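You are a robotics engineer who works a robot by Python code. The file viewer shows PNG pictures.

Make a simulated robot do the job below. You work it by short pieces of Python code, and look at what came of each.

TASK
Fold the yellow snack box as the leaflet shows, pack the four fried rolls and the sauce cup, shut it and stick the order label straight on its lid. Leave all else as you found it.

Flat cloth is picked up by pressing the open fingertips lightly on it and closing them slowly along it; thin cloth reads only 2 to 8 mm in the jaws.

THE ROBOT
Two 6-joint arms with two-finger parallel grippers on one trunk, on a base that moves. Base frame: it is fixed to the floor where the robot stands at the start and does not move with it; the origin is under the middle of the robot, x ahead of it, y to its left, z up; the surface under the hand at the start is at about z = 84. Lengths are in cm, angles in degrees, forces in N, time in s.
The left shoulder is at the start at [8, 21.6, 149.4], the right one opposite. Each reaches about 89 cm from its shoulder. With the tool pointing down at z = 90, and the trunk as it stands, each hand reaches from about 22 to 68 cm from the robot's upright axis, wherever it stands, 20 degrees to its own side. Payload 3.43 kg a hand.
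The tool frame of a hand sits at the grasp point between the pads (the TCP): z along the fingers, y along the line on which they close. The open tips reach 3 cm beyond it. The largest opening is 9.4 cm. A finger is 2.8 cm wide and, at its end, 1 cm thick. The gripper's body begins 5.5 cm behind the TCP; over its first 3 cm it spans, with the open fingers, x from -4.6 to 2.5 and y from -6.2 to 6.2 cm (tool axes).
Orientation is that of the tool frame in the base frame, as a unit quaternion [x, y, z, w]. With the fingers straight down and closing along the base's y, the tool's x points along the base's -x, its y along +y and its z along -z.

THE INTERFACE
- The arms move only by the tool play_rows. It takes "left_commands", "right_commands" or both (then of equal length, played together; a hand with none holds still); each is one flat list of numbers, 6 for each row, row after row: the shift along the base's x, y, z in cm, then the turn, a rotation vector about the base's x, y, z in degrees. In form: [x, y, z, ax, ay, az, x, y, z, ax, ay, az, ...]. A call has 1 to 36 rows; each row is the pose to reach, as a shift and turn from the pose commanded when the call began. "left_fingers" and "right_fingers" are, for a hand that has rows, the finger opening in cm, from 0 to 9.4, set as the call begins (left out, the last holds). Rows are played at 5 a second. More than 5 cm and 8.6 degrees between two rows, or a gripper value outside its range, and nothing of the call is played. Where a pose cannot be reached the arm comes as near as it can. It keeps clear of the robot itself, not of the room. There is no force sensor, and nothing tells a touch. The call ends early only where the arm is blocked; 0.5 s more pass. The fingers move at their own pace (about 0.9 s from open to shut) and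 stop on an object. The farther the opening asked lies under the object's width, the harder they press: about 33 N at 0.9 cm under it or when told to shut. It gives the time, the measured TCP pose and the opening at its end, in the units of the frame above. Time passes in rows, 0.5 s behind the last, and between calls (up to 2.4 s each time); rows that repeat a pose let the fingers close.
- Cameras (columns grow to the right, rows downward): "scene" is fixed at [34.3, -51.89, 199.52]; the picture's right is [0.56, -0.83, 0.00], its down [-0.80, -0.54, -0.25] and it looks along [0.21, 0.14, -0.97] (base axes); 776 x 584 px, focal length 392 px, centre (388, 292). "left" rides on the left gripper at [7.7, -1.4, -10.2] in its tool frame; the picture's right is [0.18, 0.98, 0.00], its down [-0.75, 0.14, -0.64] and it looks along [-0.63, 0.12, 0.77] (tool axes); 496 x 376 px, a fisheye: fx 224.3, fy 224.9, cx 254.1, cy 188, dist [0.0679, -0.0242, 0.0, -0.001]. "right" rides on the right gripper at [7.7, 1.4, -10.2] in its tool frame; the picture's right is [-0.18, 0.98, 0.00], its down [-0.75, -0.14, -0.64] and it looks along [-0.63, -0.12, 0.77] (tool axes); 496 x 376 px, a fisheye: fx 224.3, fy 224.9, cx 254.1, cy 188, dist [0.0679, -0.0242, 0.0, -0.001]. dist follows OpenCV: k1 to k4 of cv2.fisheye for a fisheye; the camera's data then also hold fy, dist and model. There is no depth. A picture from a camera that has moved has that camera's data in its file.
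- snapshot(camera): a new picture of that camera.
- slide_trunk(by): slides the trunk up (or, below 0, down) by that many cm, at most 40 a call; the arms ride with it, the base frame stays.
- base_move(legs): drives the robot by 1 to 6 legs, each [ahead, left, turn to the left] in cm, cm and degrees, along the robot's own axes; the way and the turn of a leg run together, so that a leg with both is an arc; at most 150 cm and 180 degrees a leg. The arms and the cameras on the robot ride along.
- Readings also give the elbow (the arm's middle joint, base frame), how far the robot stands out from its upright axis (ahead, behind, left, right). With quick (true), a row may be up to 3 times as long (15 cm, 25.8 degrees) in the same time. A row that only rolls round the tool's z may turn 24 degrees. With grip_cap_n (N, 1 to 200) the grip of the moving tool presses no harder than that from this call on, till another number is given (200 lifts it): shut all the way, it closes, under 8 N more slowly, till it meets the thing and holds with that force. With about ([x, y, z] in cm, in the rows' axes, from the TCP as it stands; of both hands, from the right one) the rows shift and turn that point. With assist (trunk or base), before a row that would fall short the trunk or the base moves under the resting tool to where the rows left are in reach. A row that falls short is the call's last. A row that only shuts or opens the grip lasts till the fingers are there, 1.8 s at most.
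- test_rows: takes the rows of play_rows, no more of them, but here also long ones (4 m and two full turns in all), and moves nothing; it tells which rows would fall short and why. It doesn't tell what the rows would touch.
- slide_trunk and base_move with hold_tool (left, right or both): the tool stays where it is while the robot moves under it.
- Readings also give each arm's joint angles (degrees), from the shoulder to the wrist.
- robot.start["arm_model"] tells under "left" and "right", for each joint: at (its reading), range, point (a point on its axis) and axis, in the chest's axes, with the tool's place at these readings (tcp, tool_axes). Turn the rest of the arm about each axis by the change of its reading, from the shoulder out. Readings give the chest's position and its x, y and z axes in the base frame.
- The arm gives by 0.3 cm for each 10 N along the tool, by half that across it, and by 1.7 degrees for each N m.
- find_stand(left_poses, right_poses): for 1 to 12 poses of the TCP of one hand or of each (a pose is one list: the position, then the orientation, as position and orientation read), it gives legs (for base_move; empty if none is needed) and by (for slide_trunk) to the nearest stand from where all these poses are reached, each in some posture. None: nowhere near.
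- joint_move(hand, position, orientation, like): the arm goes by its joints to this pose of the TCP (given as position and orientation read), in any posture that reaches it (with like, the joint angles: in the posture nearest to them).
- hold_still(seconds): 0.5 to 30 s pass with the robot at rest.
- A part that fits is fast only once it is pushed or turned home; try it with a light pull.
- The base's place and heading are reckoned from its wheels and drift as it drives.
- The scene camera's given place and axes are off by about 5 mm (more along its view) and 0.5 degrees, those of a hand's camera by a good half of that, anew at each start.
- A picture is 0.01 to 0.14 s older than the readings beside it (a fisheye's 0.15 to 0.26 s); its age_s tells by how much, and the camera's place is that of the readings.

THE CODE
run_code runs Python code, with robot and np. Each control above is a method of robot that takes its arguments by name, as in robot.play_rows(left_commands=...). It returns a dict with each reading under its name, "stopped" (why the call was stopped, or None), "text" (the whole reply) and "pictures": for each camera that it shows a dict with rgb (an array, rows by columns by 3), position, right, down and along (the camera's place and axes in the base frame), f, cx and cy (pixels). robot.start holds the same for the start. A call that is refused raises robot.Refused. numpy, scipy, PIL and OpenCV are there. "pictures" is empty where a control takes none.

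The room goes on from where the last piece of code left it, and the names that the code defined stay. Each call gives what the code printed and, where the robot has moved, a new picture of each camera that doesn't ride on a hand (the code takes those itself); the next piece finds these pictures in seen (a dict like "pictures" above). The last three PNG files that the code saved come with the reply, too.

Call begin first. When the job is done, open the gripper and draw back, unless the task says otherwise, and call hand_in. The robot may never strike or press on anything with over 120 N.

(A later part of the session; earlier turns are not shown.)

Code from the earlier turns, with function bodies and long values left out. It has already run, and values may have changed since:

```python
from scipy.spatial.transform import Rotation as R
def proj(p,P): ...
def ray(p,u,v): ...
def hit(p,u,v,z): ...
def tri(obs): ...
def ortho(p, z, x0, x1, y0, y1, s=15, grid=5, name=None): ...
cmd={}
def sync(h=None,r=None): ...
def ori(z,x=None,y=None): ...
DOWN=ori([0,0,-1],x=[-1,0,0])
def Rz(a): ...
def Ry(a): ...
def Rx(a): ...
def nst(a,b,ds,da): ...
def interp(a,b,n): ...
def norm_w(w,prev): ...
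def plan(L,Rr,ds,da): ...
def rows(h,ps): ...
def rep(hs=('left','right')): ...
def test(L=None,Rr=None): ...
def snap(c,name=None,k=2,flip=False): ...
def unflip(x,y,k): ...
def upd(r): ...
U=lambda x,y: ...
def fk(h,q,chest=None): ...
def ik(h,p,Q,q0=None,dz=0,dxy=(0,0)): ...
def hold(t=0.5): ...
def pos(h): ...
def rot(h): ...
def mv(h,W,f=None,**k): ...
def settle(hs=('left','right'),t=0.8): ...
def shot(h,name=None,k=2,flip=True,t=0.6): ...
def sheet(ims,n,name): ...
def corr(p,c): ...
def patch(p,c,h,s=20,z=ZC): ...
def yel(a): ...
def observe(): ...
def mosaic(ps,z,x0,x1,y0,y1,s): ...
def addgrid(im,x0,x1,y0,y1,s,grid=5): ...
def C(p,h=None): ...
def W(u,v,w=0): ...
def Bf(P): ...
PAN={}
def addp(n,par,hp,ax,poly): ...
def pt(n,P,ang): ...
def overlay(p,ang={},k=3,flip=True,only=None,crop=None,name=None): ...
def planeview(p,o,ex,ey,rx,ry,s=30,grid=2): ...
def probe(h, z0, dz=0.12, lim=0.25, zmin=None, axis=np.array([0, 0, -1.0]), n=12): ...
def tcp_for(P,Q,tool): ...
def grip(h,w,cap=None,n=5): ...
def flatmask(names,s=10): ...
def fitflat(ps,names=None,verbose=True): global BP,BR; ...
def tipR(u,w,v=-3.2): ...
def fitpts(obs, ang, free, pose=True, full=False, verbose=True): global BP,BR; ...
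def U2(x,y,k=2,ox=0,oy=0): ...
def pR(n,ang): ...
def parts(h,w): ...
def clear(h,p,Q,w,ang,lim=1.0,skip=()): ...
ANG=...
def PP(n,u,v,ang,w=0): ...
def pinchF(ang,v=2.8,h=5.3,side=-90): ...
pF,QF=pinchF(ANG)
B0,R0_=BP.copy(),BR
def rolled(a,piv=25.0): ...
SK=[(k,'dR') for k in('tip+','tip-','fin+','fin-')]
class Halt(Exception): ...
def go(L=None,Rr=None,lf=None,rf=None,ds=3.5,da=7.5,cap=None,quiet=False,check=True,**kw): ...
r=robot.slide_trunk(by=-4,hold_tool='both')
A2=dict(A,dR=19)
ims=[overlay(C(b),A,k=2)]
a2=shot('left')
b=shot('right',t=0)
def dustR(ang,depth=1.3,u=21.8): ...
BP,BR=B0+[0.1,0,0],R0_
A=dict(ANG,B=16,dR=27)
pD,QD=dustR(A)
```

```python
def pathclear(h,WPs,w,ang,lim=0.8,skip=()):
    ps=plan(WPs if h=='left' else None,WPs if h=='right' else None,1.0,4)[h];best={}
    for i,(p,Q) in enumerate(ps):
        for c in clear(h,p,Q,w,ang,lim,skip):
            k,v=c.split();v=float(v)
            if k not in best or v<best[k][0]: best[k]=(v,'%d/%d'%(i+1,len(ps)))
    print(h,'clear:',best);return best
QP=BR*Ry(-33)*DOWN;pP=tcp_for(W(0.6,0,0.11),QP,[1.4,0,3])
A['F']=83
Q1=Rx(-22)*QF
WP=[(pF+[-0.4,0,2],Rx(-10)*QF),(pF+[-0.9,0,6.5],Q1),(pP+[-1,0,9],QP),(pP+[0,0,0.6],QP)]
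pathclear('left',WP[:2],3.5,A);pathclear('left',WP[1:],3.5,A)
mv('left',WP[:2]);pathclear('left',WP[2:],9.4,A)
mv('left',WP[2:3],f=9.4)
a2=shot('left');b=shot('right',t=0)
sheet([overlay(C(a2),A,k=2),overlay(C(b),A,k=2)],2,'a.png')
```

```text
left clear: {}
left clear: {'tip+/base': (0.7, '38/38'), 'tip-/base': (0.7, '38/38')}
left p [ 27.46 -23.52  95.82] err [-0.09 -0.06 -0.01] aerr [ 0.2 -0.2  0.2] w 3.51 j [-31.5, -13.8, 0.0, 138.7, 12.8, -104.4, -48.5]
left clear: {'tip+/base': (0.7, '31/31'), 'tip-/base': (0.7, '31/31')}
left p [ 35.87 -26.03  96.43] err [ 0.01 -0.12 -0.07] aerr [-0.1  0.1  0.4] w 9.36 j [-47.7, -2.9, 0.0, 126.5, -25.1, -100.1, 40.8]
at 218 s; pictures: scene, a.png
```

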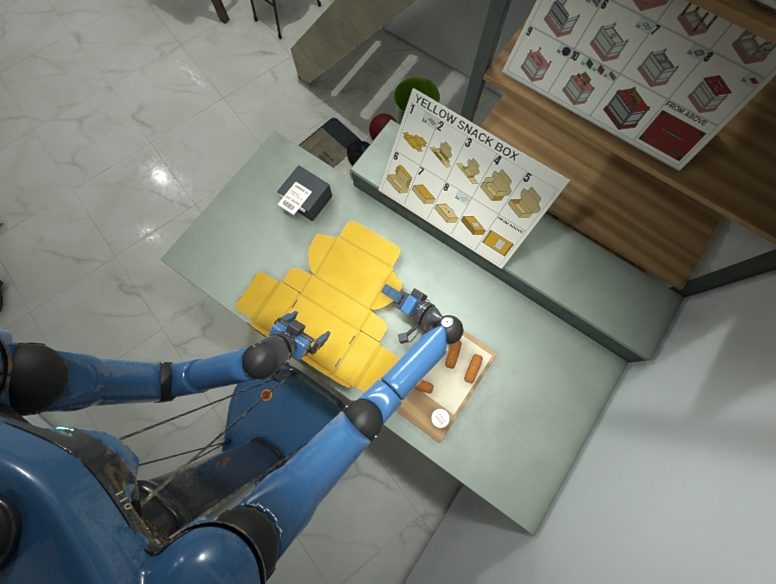

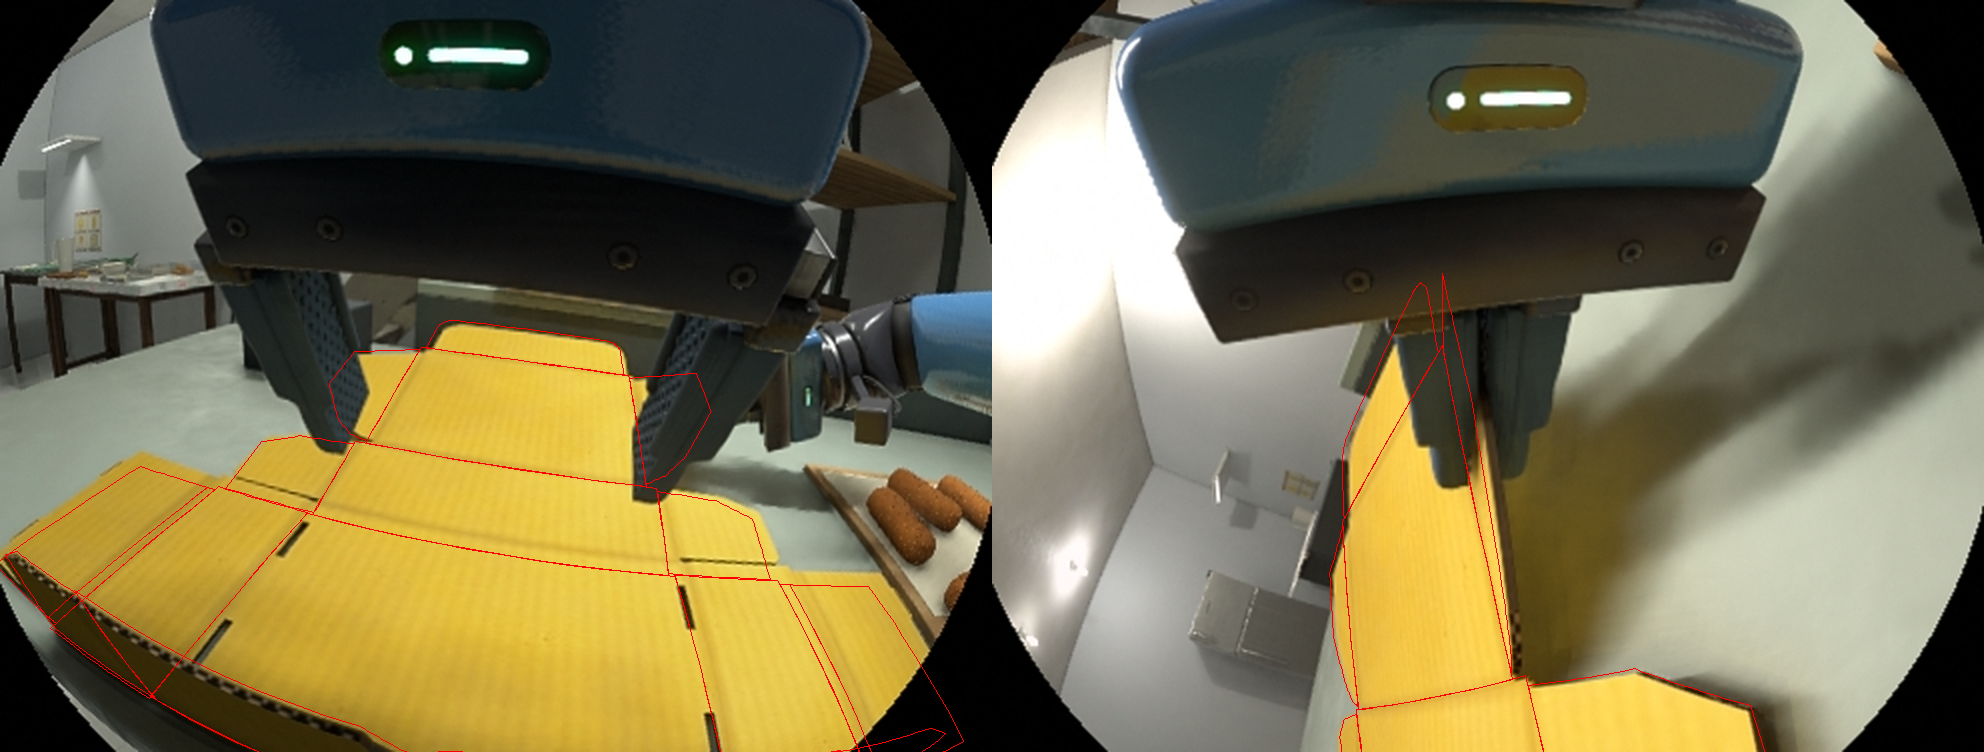

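```python
mv('left',[pP+[0,0,2.5]]);mv('left',[pP+[0,0,-0.6]],ds=0.7)
a2=shot('left');ims=[overlay(C(a2),A,k=2)]
def swing(keys,n=6):
    WPs=[]
    for k0,k1 in zip(keys[:-1],keys[1:]):
        m=int(np.ceil(abs(k1[0]-k0[0])/4))or 1
        for t in np.linspace(0,1,m+1)[1:]:
            B,l,d=np.array(k0)*(1-t)+np.array(k1)*t
            WPs.append(dustR(dict(ANG,B=B,lid=l,dR=d)))
    return WPs
mv('right',swing([(16,0,27),(40,0,25),(60,0,22)]))
A=dict(A,B=60,lid=0,dR=22)
a2=shot('left');b=shot('right',t=0);rep(['left'])
sheet(ims+[overlay(C(a2),A,k=2),overlay(C(b),A,k=2)],2,'a.png')
```

```text
left p [ 36.65 -25.87  89.92] err [-0.21  0.04 -0.08] aerr [-0.1  0.1  0.3] w 9.36 j [-46.2, -6.0, 0.0, 117.1, -24.1, -88.2, 44.7]
left p [ 36.92 -25.89  87.49] err [0.06 0.02 0.59] aerr [-0.1 -0.6  0.4] w 9.36 j [-46.4, -6.6, 0.0, 113.1, -24.9, -83.7, 46.9]
right p [ 50.36 -39.12  97.43] err [-0.18  0.07 -0.08] aerr [-0.1 -0.2 -0.2] w 0.71 j [15.5, 9.9, 0.0, 88.2, 79.0, -90.0, -53.6]
left p [ 36.79 -26.09  87.54] err [-0.07 -0.18  0.64] aerr [-0.1 -0.7  0.4] w 9.36 j [-46.5, -6.7, 0.0, 113.3, -24.9, -83.6, 47.0]
at 225 s; pictures: scene, a.png
```

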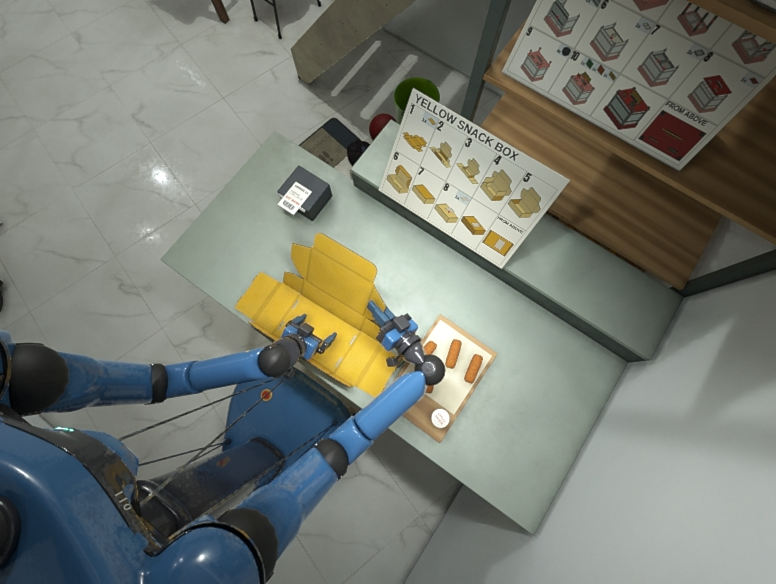

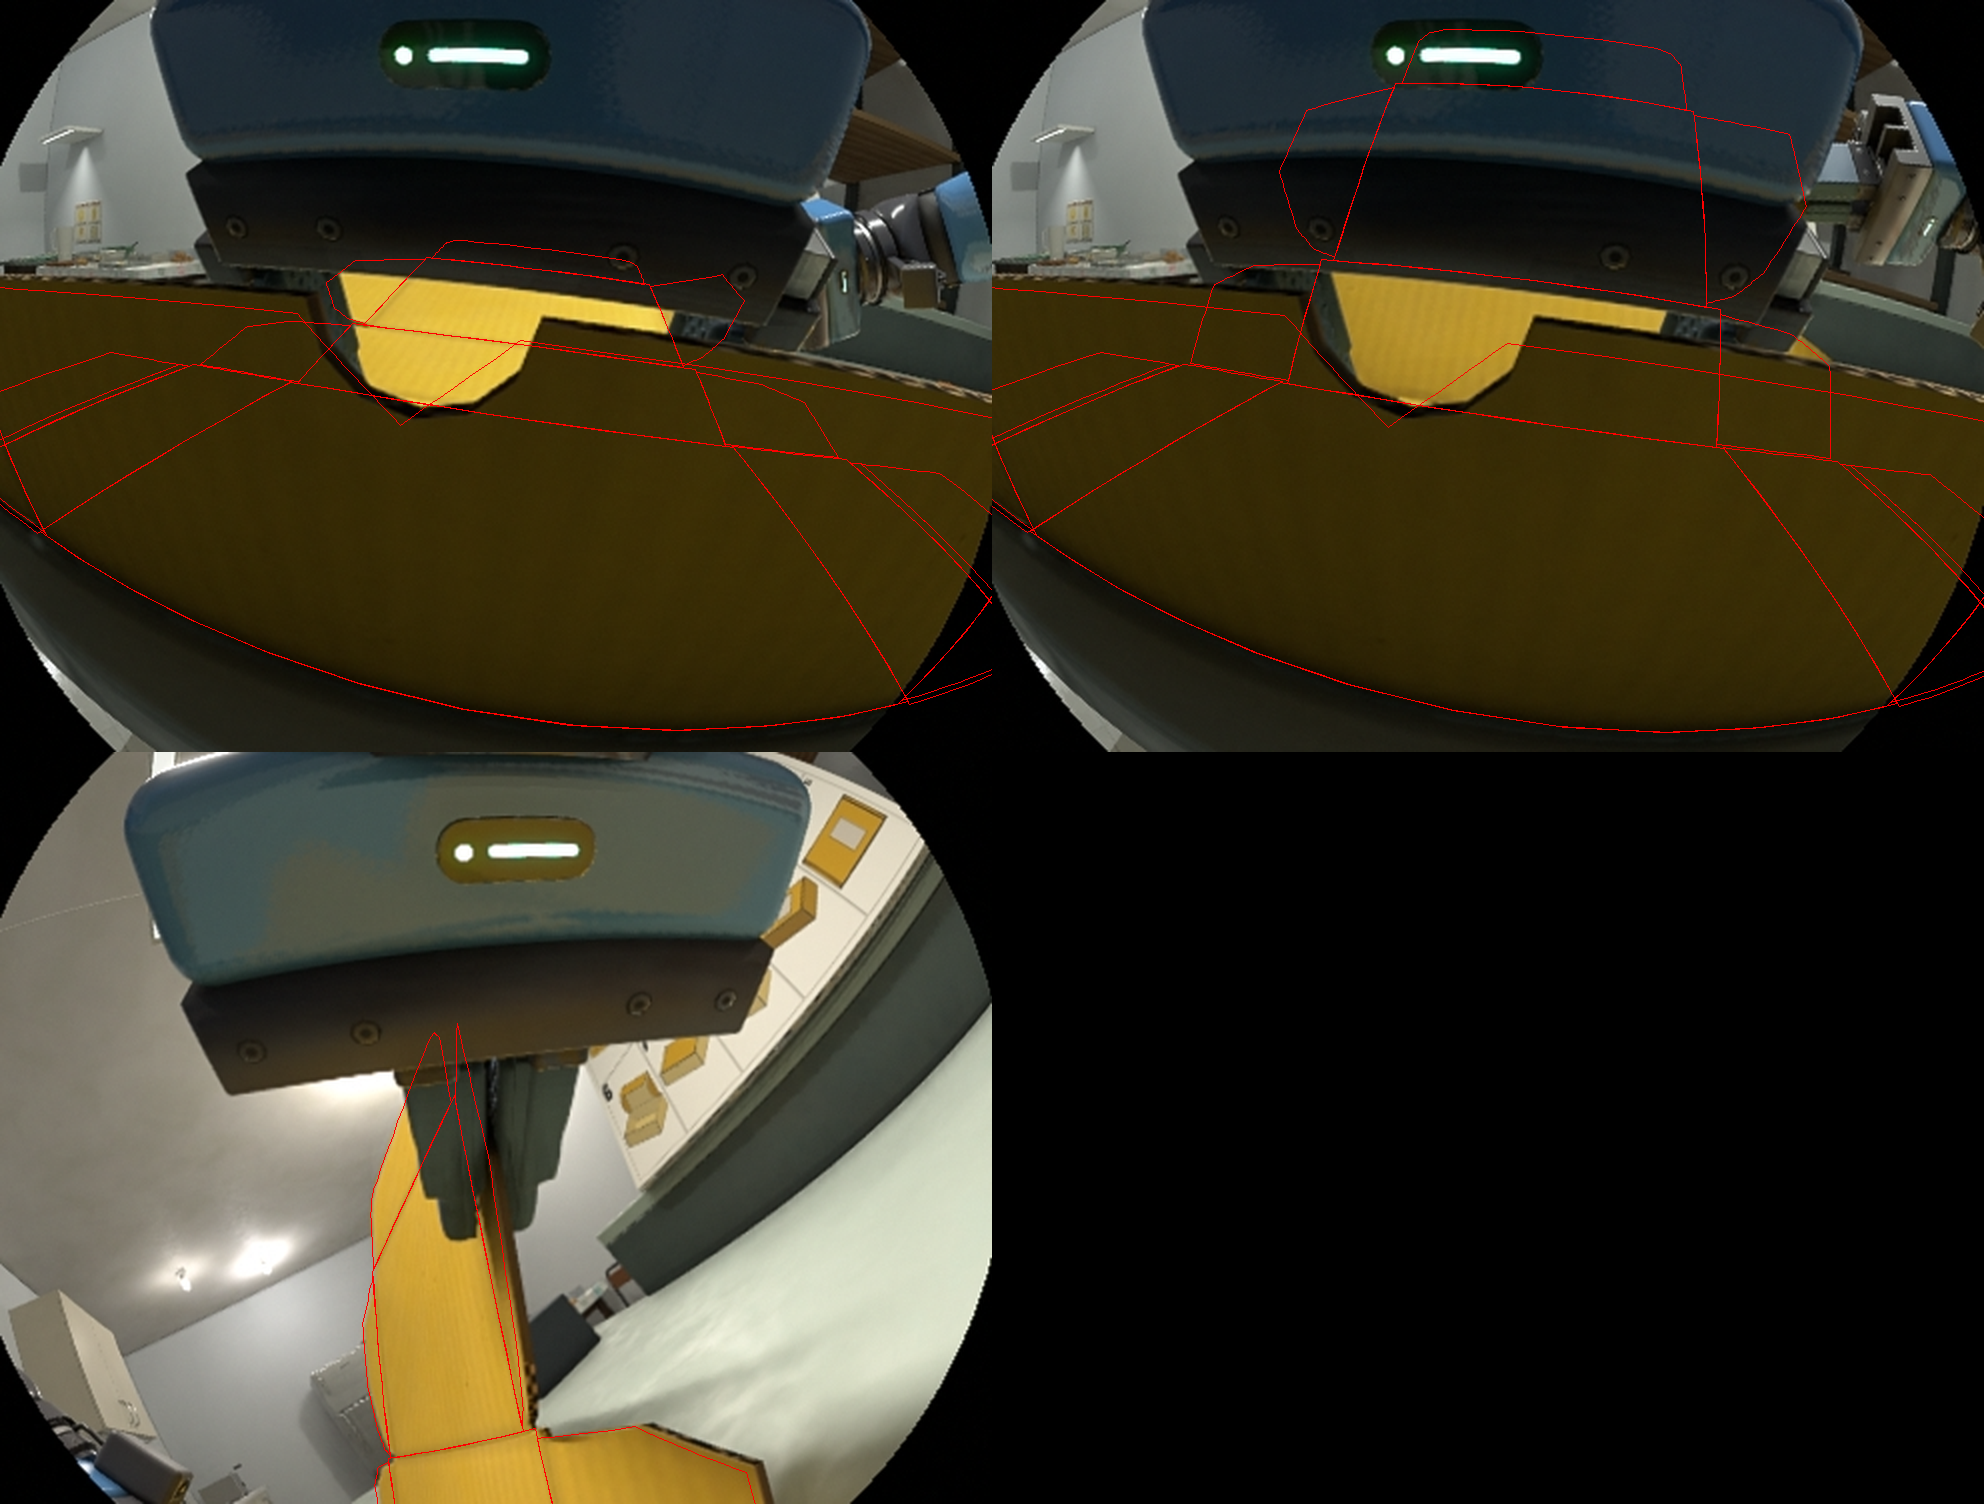

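```python
keys=[(60,0,22),(90,-12,20),(110,-32,20),(124,-50,20)]
for k in keys:
    A=dict(ANG,B=k[0],lid=k[1],dR=k[2]);p,Q=dustR(A);print(k,np.round(p,1),clear('right',p,Q,.7,A,lim=3,skip=SK),np.round(p+Q.apply([10.3,1.6,-11]),1),clear('left',*cmd['left'],9.4,A,lim=1.5))
grip('right',0)
mv('right',swing(keys[:3]))
A=dict(ANG,B=110,lid=-32,dR=20)
b=shot('right');rep(['left']);overlay(C(b),A,k=2,name='a.png')
```

```text
(60, 0, 22) [ 50.5 -39.2  97.5] ['tip+/lid 1.2', 'tip-/lid 1.3'] [ 41.  -49.2  91.4] ['tip+/base -0.4', 'tip-/base -0.4', 'tip+/table -0.4', 'tip-/table -0.4']
(90, -12, 20) [ 44.8 -39.5  98.9] ['tip+/lid 1.2', 'tip-/lid 1.3'] [ 37.9 -49.6  89.9] ['tip+/base -0.4', 'tip-/base -0.4', 'tip+/table -0.4', 'tip-/table -0.4']
(110, -32, 20) [ 42.4 -39.6  98.4] ['tip+/lid 1.2', 'tip-/lid 1.3'] [ 35.6 -49.7  89.5] ['tip+/base -0.4', 'tip-/base -0.4', 'tip+/table -0.4', 'tip-/table -0.4']
(124, -50, 20) [ 41.5 -39.6  97.6] ['tip+/lid 1.2', 'tip-/lid 1.3'] [ 34.  -49.7  89.2] ['tip+/base -0.4', 'tip-/base -0.4', 'tip+/table -0.4', 'tip-/table -0.4']
right width 0.73 t 231.0 
right p [ 42.49 -39.63  98.72] err [ 0.06 -0.04  0.28] aerr [-0.3 -1.4 -0.4] w 0.86 j [20.3, -2.2, 0.0, 100.5, 86.5, -93.2, -71.9]
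left p [ 36.69 -26.16  87.51] err [-0.17 -0.25  0.61] aerr [-0.1 -0.5 -0.2] w 9.36 j [-46.5, -6.7, 0.0, 113.3, -24.6, -83.6, 46.5]
at 235 s; pictures: scene, a.png
```

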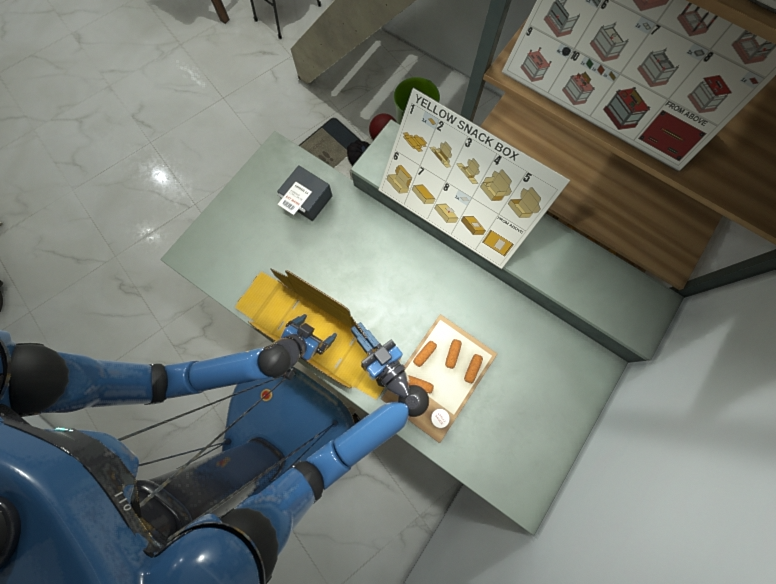

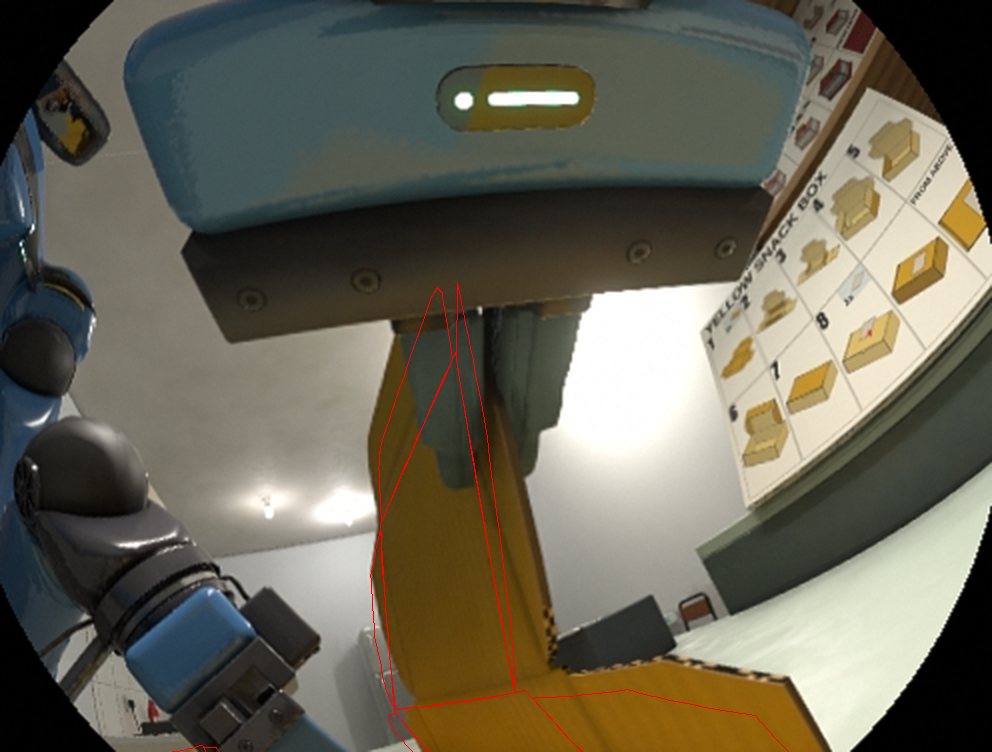

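```python
cb=C(b)
obs=[(cb,'dR',(14.3,-9.8),U2(555,668)),(cb,'eBR',(13.5,-14.8),U2(668,659)),(cb,'eBR',(12.1,-17.3),U2(790,681)),(cb,'lid',(14.1,9.8),U2(415,697)),(cb,'dL',(20.2,15.65),U2(373,560)),(cb,'dL',(25.6,15.65),U2(368,442))]
A=fitpts(obs,A,['B','lid'],pose=False)
def sc(ang=None,name=None,k=6,crop=(215,215,435,425),p=None,only=None):
    p=p or robot.snapshot(camera='scene')['pictures']['scene']
    return overlay(C(p,'scene'),ang or {},k=k,flip=False,crop=crop,name=name,only=(only if ang is not None else []))
sc(A,'a.png');overlay(cb,A,k=2,name='b.png')
```

```text
fit {'B': np.float64(96.5), 'lid': np.float64(-9.7)} [ 36.72 -25.91  84.11] [ 2.47  0.   -0.  ] res [ 5.5  5.   6.5  0.3 34.8 63.4]
at 235 s; pictures: a.png, b.png
```

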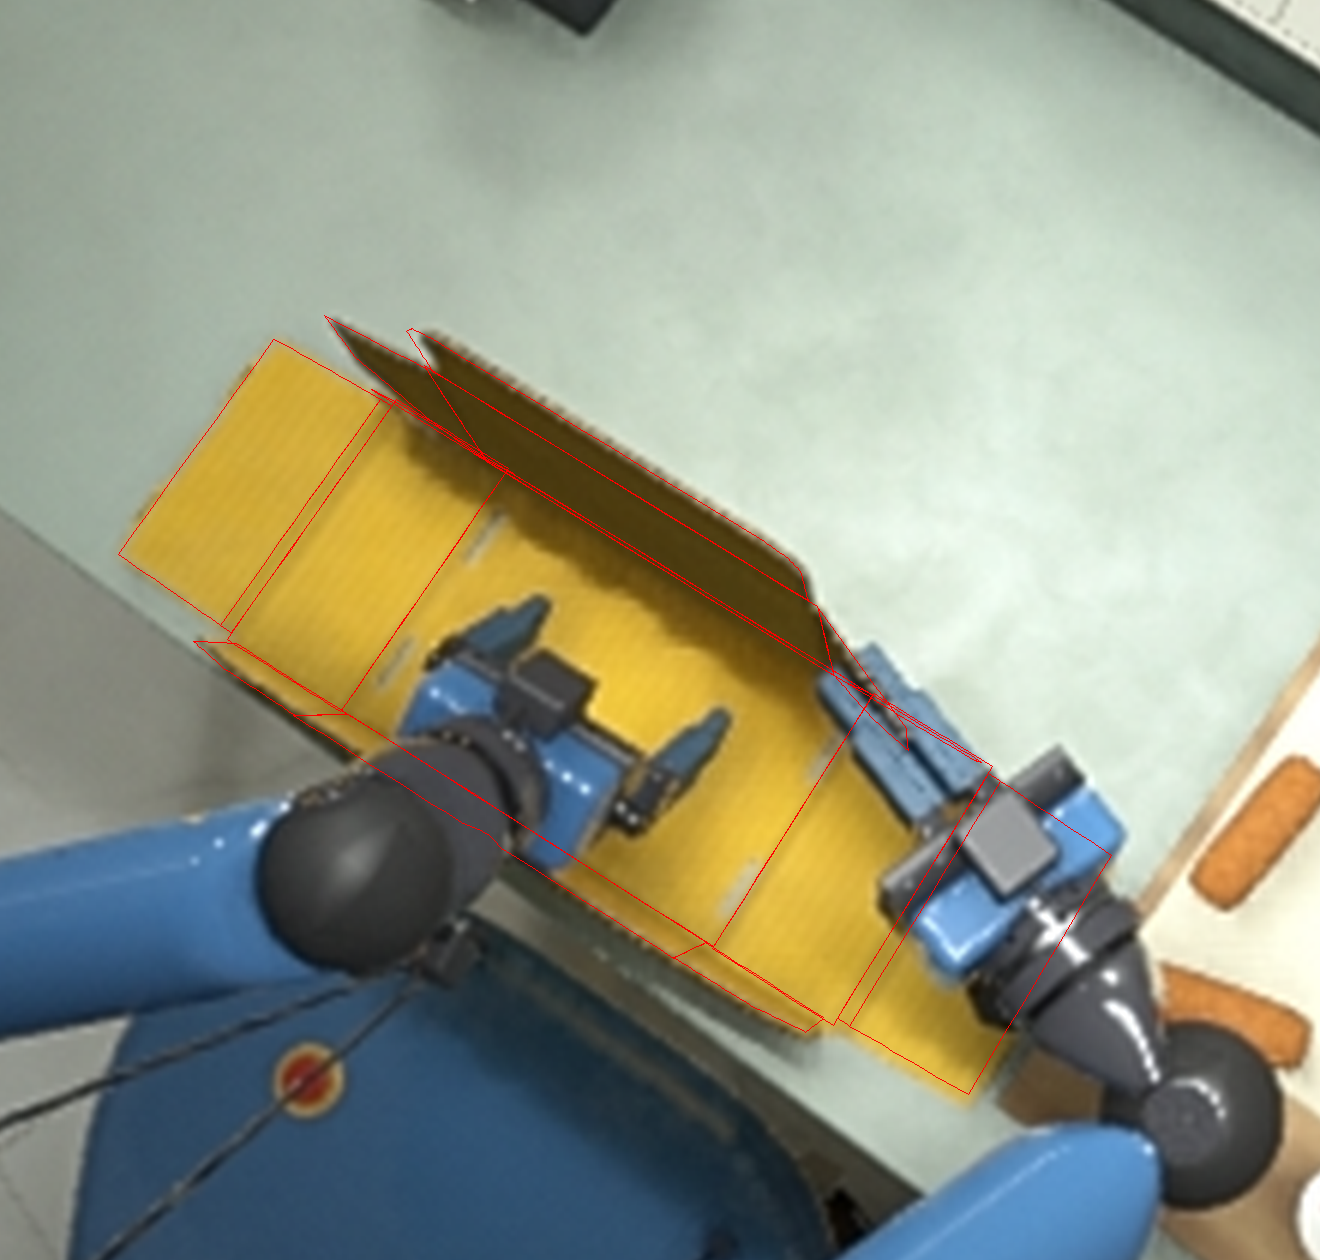

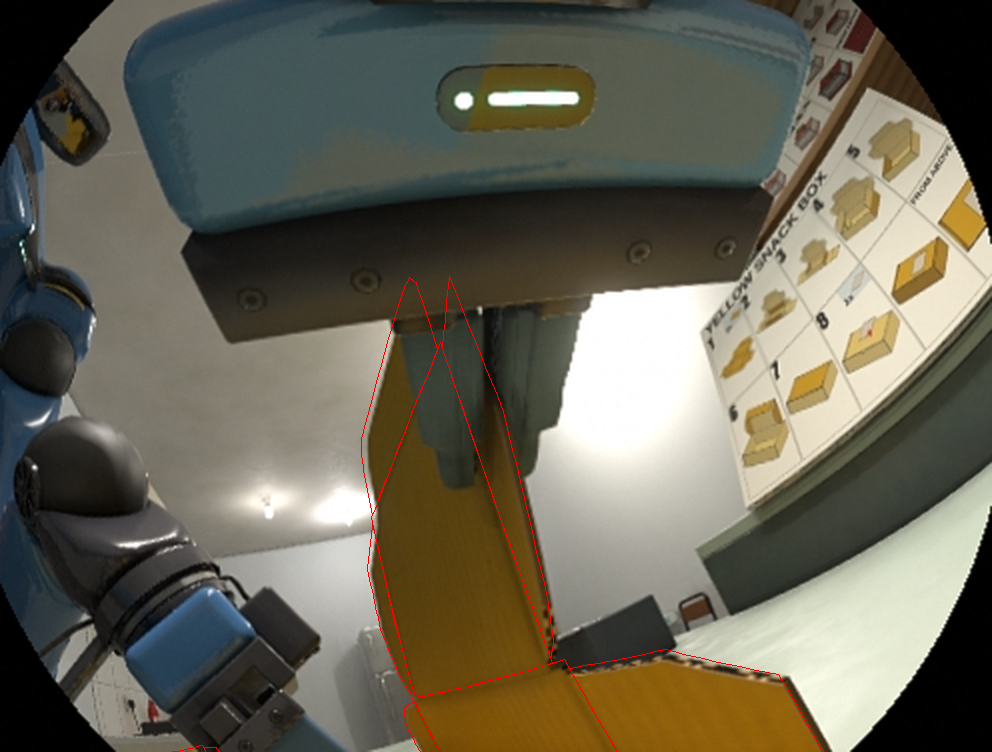

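```python
def about(pose,c,axis,deg):
    r=R.from_rotvec(np.array(axis)/np.linalg.norm(axis)*np.radians(deg));return (c+r.apply(pose[0]-c),r*pose[1])
def hinge(n,ang):
    par,hp,ax,_=PAN[n];return pt(par,hp,ang),pR(par,ang).apply(ax)
c,ax=hinge('B',A);p0=(cmd['right'][0]+[0,0,0.15],cmd['right'][1])
for d in(10,20,26):
    p,Q=about(p0,c,ax,d);A2=dict(A,B=A['B']+d)
    print(d,np.round(p,1),clear('right',p,Q,.7,A2,lim=3,skip=SK),np.round(p+Q.apply([10.3,1.6,-11]),1),clear('left',*cmd['left'],9.4,A2,lim=2.5),ik('right',p,Q))
```

```text
10 [ 39.9 -39.7  98. ] ['tip+/lid 1.3', 'tip-/lid 1.3'] [ 34.8 -49.7  87.9] ['tip+/base -0.4', 'fin+/base 1.8', 'tip-/base -0.4', 'fin-/base 1.8', 'body/F 2.4', 'cam/F 2.3', 'tip+/table -0.4', 'fin+/table 2.0', 'tip-/table -0.4', 'fin-/table 2.0'] (array([ 22.,  -6.,   0., 101.,  90., -95., -83.]), 0.0)
20 [ 37.6 -39.8  97. ] ['tip+/lid 1.3', 'tip-/lid 1.3', 'cam/iR 1.6', 'cam/table 1.8'] [ 34.3 -49.7  86.1] ['tip+/base -0.4', 'fin+/base 1.8', 'tip-/base -0.4', 'fin-/base 1.8', 'body/F 2.4', 'cam/F 2.3', 'lump/lid 1.7', 'tip+/table -0.4', 'fin+/table 2.0', 'tip-/table -0.4', 'fin-/table 2.0'] (array([ 24.,  -9.,   0., 100.,  93., -97., -96.]), 0.0)
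26 [ 36.3 -39.9  96.2] ['tip+/lid 1.3', 'tip-/lid 1.3', 'body/eFR 2.9', 'cam/iR 0.2', 'brk/iR 2.8', 'cam/table 0.4', 'brk/table 2.8'] [ 34.1 -49.7  85. ] ['tip+/base -0.4', 'fin+/base 1.8', 'tip-/base -0.4', 'fin-/base 1.8', 'body/F 2.4', 'cam/F 2.3', 'lump/lid 0.5', 'tip+/table -0.4', 'fin+/table 2.0', 'tip-/table -0.4', 'fin-/table 2.0'] (array([  25.,  -10.,    0.,   98.,   95.,  -98., -104.]), 0.0)
at 235 s; pictures: none, as the robot has not moved
```

```python
yax=p0[1].apply([0,1,0]);cc=p0[0]+p0[1].apply([0,0,0.7])
sg=1 if about(p0,cc,yax,10)[1].apply([0,0,1])[2]<p0[1].apply([0,0,1])[2] else -1
WP=[about(about(p0,cc,yax,sg*min(14,d*1.0)),c,ax,d) for d in np.arange(3.25,26.1,3.25)]
A2=dict(A,B=A['B']+26);print(clear('right',*WP[-1],.7,A2,lim=3,skip=SK))
mv('right',WP)
b=shot('right');rep(['left']);overlay(C(b),A2,k=2,name='b.png');sc(A2,'a.png')
```

```text
['tip+/lid 1.1', 'tip-/lid 1.1', 'cam/iR 3.0', 'body/dR 2.8', 'lump/dR 2.8']
right p [ 36.26 -39.82  96.75] err [0.   0.01 0.35] aerr [ 0.4 -1.4 -0.1] w 0.68 j [24.9, -12.7, 0.0, 109.9, 82.5, -95.3, -97.8]
left p [ 36.5  -26.11  87.52] err [-0.36 -0.2   0.62] aerr [ 0.  -0.2 -0.1] w 9.36 j [-46.6, -6.7, 0.0, 113.3, -24.5, -83.9, 46.6]
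at 238 s; pictures: scene, b.png, a.png
```

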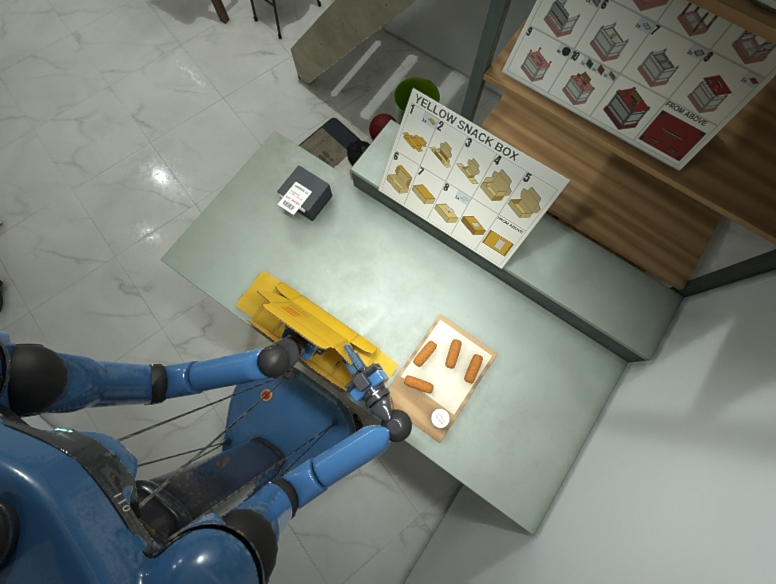

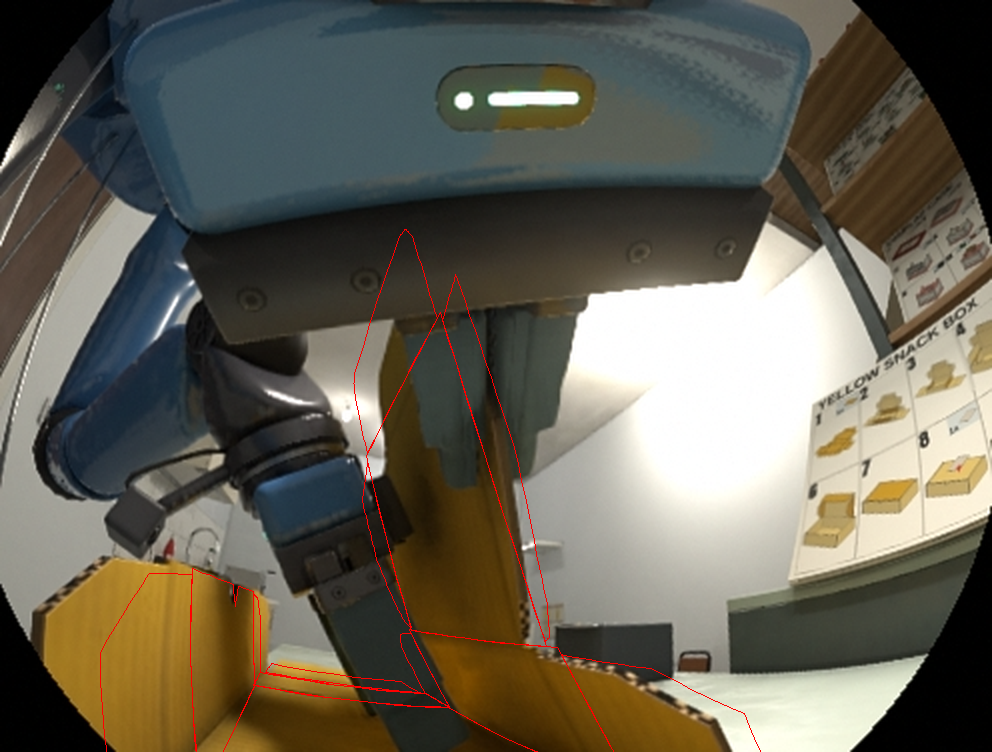

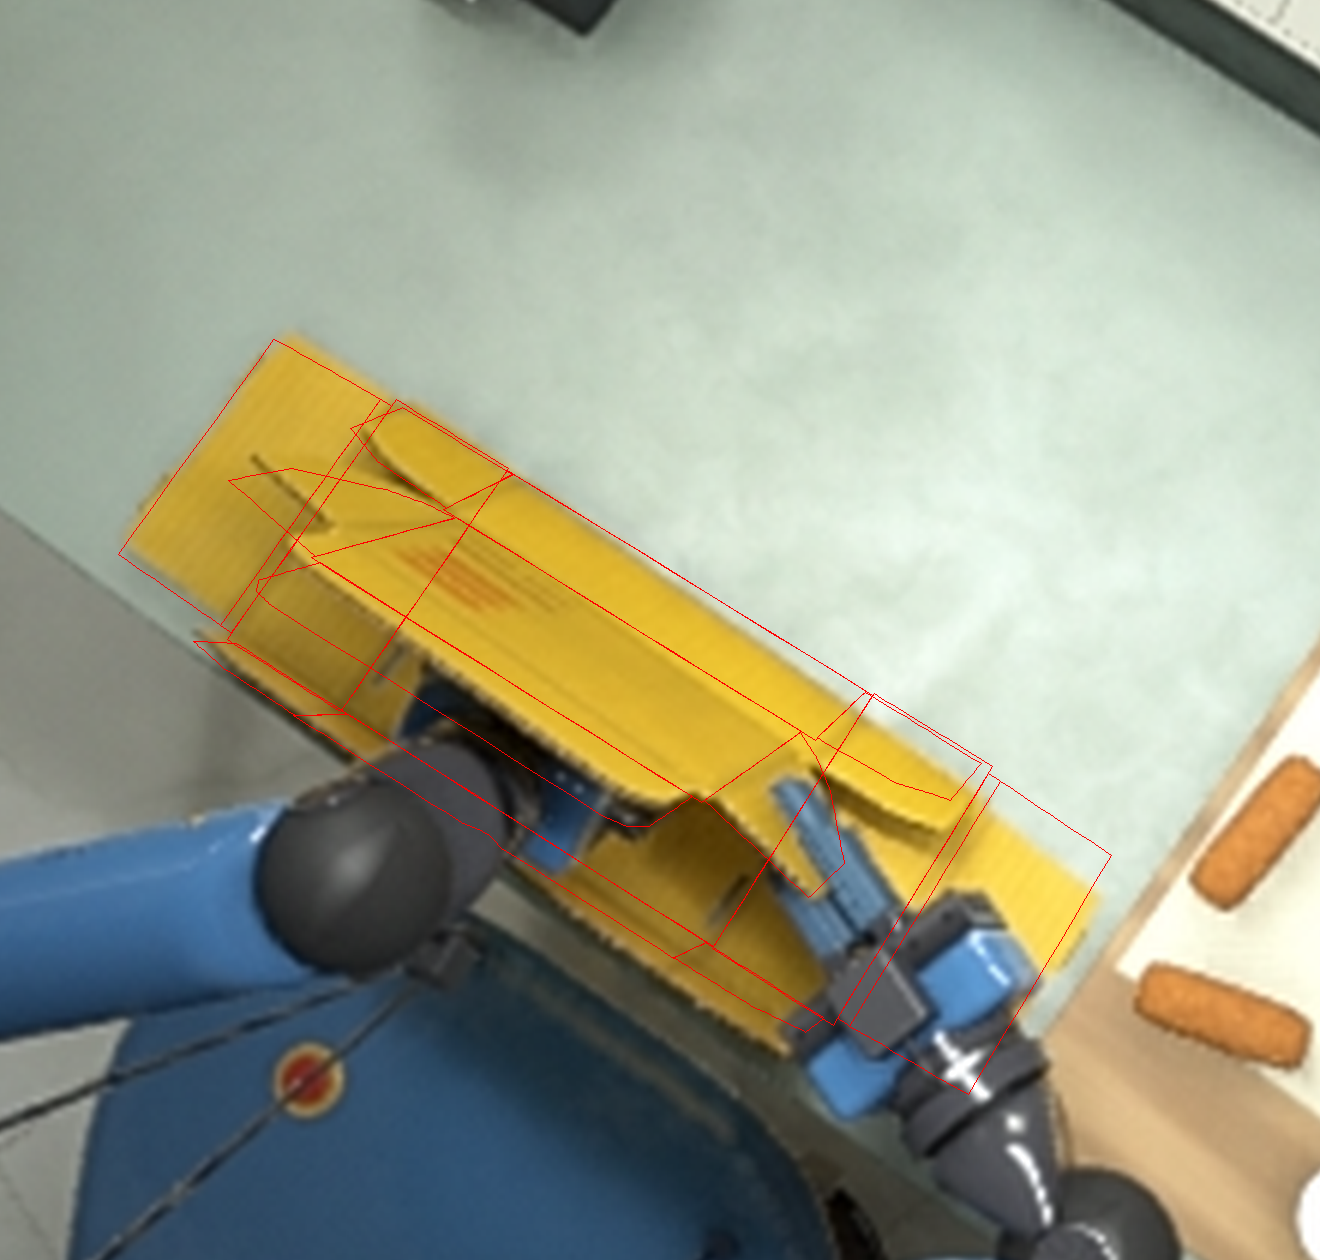

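```python
cs=C(seen['scene'],'scene');cb=C(b)
def US(x,y,k=6,o=(215,215)): return np.array([o[0]+x/k-.5,o[1]+y/k-.5])
obs=[(cs,'iL',(6.6,25.05),US(290,330)),(cs,'iR',(6.6,-25.05),US(1102,903)),(cs,'eFL',(-12.1,17.3),US(194,632)),(cs,'dL',(25.6,15.65),US(250,456)),
(cb,'eFR',(-12.1,-17.3),U2(38,612)),(cb,'eFR',(-13.5,-14.8),U2(106,560)),(cb,'eBR',(12.1,-17.3),U2(718,718)),(cb,'eBR',(13.5,-14.8),U2(632,672)),(cb,'dR',(14.3,-9.8),U2(528,645))]
A=fitpts(obs,A2,['B','lid','F'])
overlay(cb,A,k=2,name='b.png');sc(A,'a.png',p=seen['scene'])
```

```text
fit {'B': np.float64(121.2), 'lid': np.float64(-12.8), 'F': np.float64(81.0)} [ 36.26 -26.07  84.11] [-0.64  0.   -0.  ] res [0.4 1.7 0.7 0.6 4.3 1.4 2.8 3.7 3. ]
at 238 s; pictures: b.png, a.png
```

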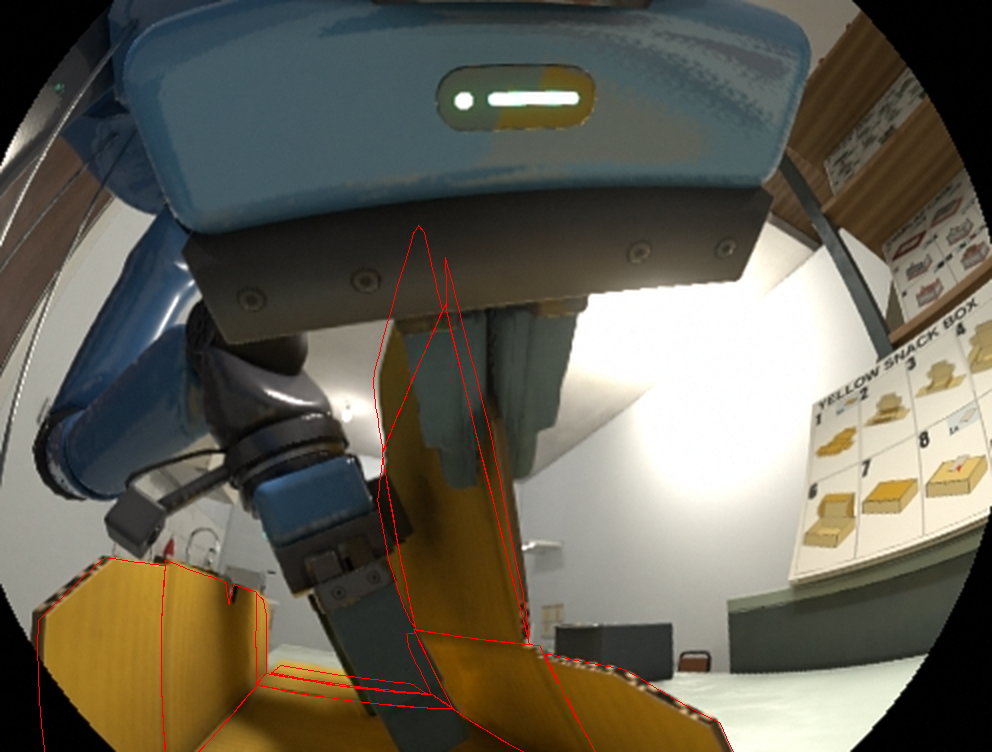

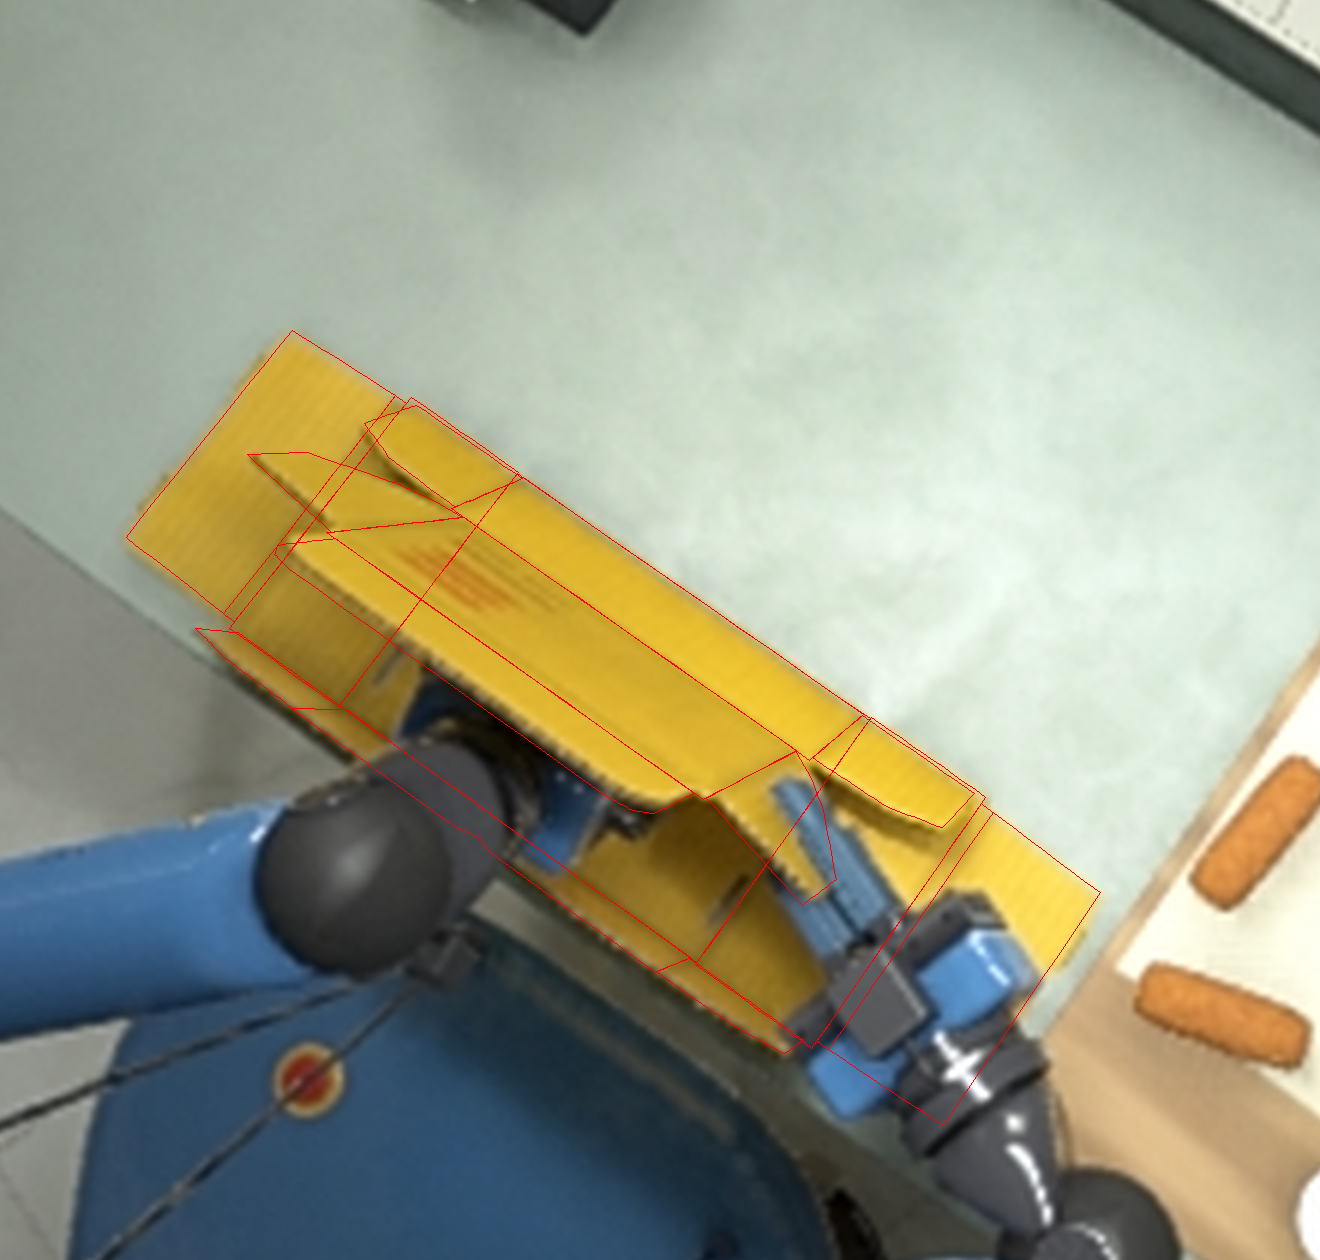

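```python
c,ax=hinge('B',A);p0=cmd['right']
print(clear('right',*about(p0,c,ax,5),.7,dict(A,B=126),lim=3,skip=SK))
mv('right',[about(p0,c,ax,2.5),about(p0,c,ax,5)])
# back: position about the crease by -38 deg, tool by -20 (the prying slack and lid bend undo themselves)
def backp(t):
    p,_=about(p0,c,ax,5-33*t);_,Q=about(p0,c,ax,5-19*t);return(p,Q)
mv('right',[backp(t) for t in np.linspace(0,1,8)[1:]],f=0.9)
grip('right',5)
p,Q=cmd['right'];mv('right',[p-Q.apply([0,0,7])+[0,0,2]])
b=shot('right');A=dict(A,B=88,lid=0,dR=0);overlay(C(b),A,k=2,name='b.png');sc(A,'a.png')
```

```text
['tip+/lid 0.9', 'tip-/lid 0.9', 'cam/iR 2.0', 'body/dR 2.7', 'lump/dR 2.6', 'cam/table 2.2']
right p [ 35.39 -39.84  96.36] err [ 0.17 -0.02  0.62] aerr [ 0.4 -1.5 -0.1] w 0.65 j [26.0, -14.4, 0.0, 109.2, 84.0, -95.3, -105.0]
right p [ 42.8  -39.89  98.21] err [-0.05  0.02 -0.04] aerr [0.3 0.1 0.1] w 0.89 j [19.7, -1.0, 0.0, 104.0, 77.7, -95.1, -77.3]
right width 4.97 t 243.0 
right p [ 40.65 -46.36 101.7 ] err [-0.14  0.04 -0.16] aerr [0.1 0.  0.1] w 4.97 j [30.8, 1.0, 0.0, 108.1, 81.6, -106.6, -73.2]
at 245 s; pictures: scene, b.png, a.png
```

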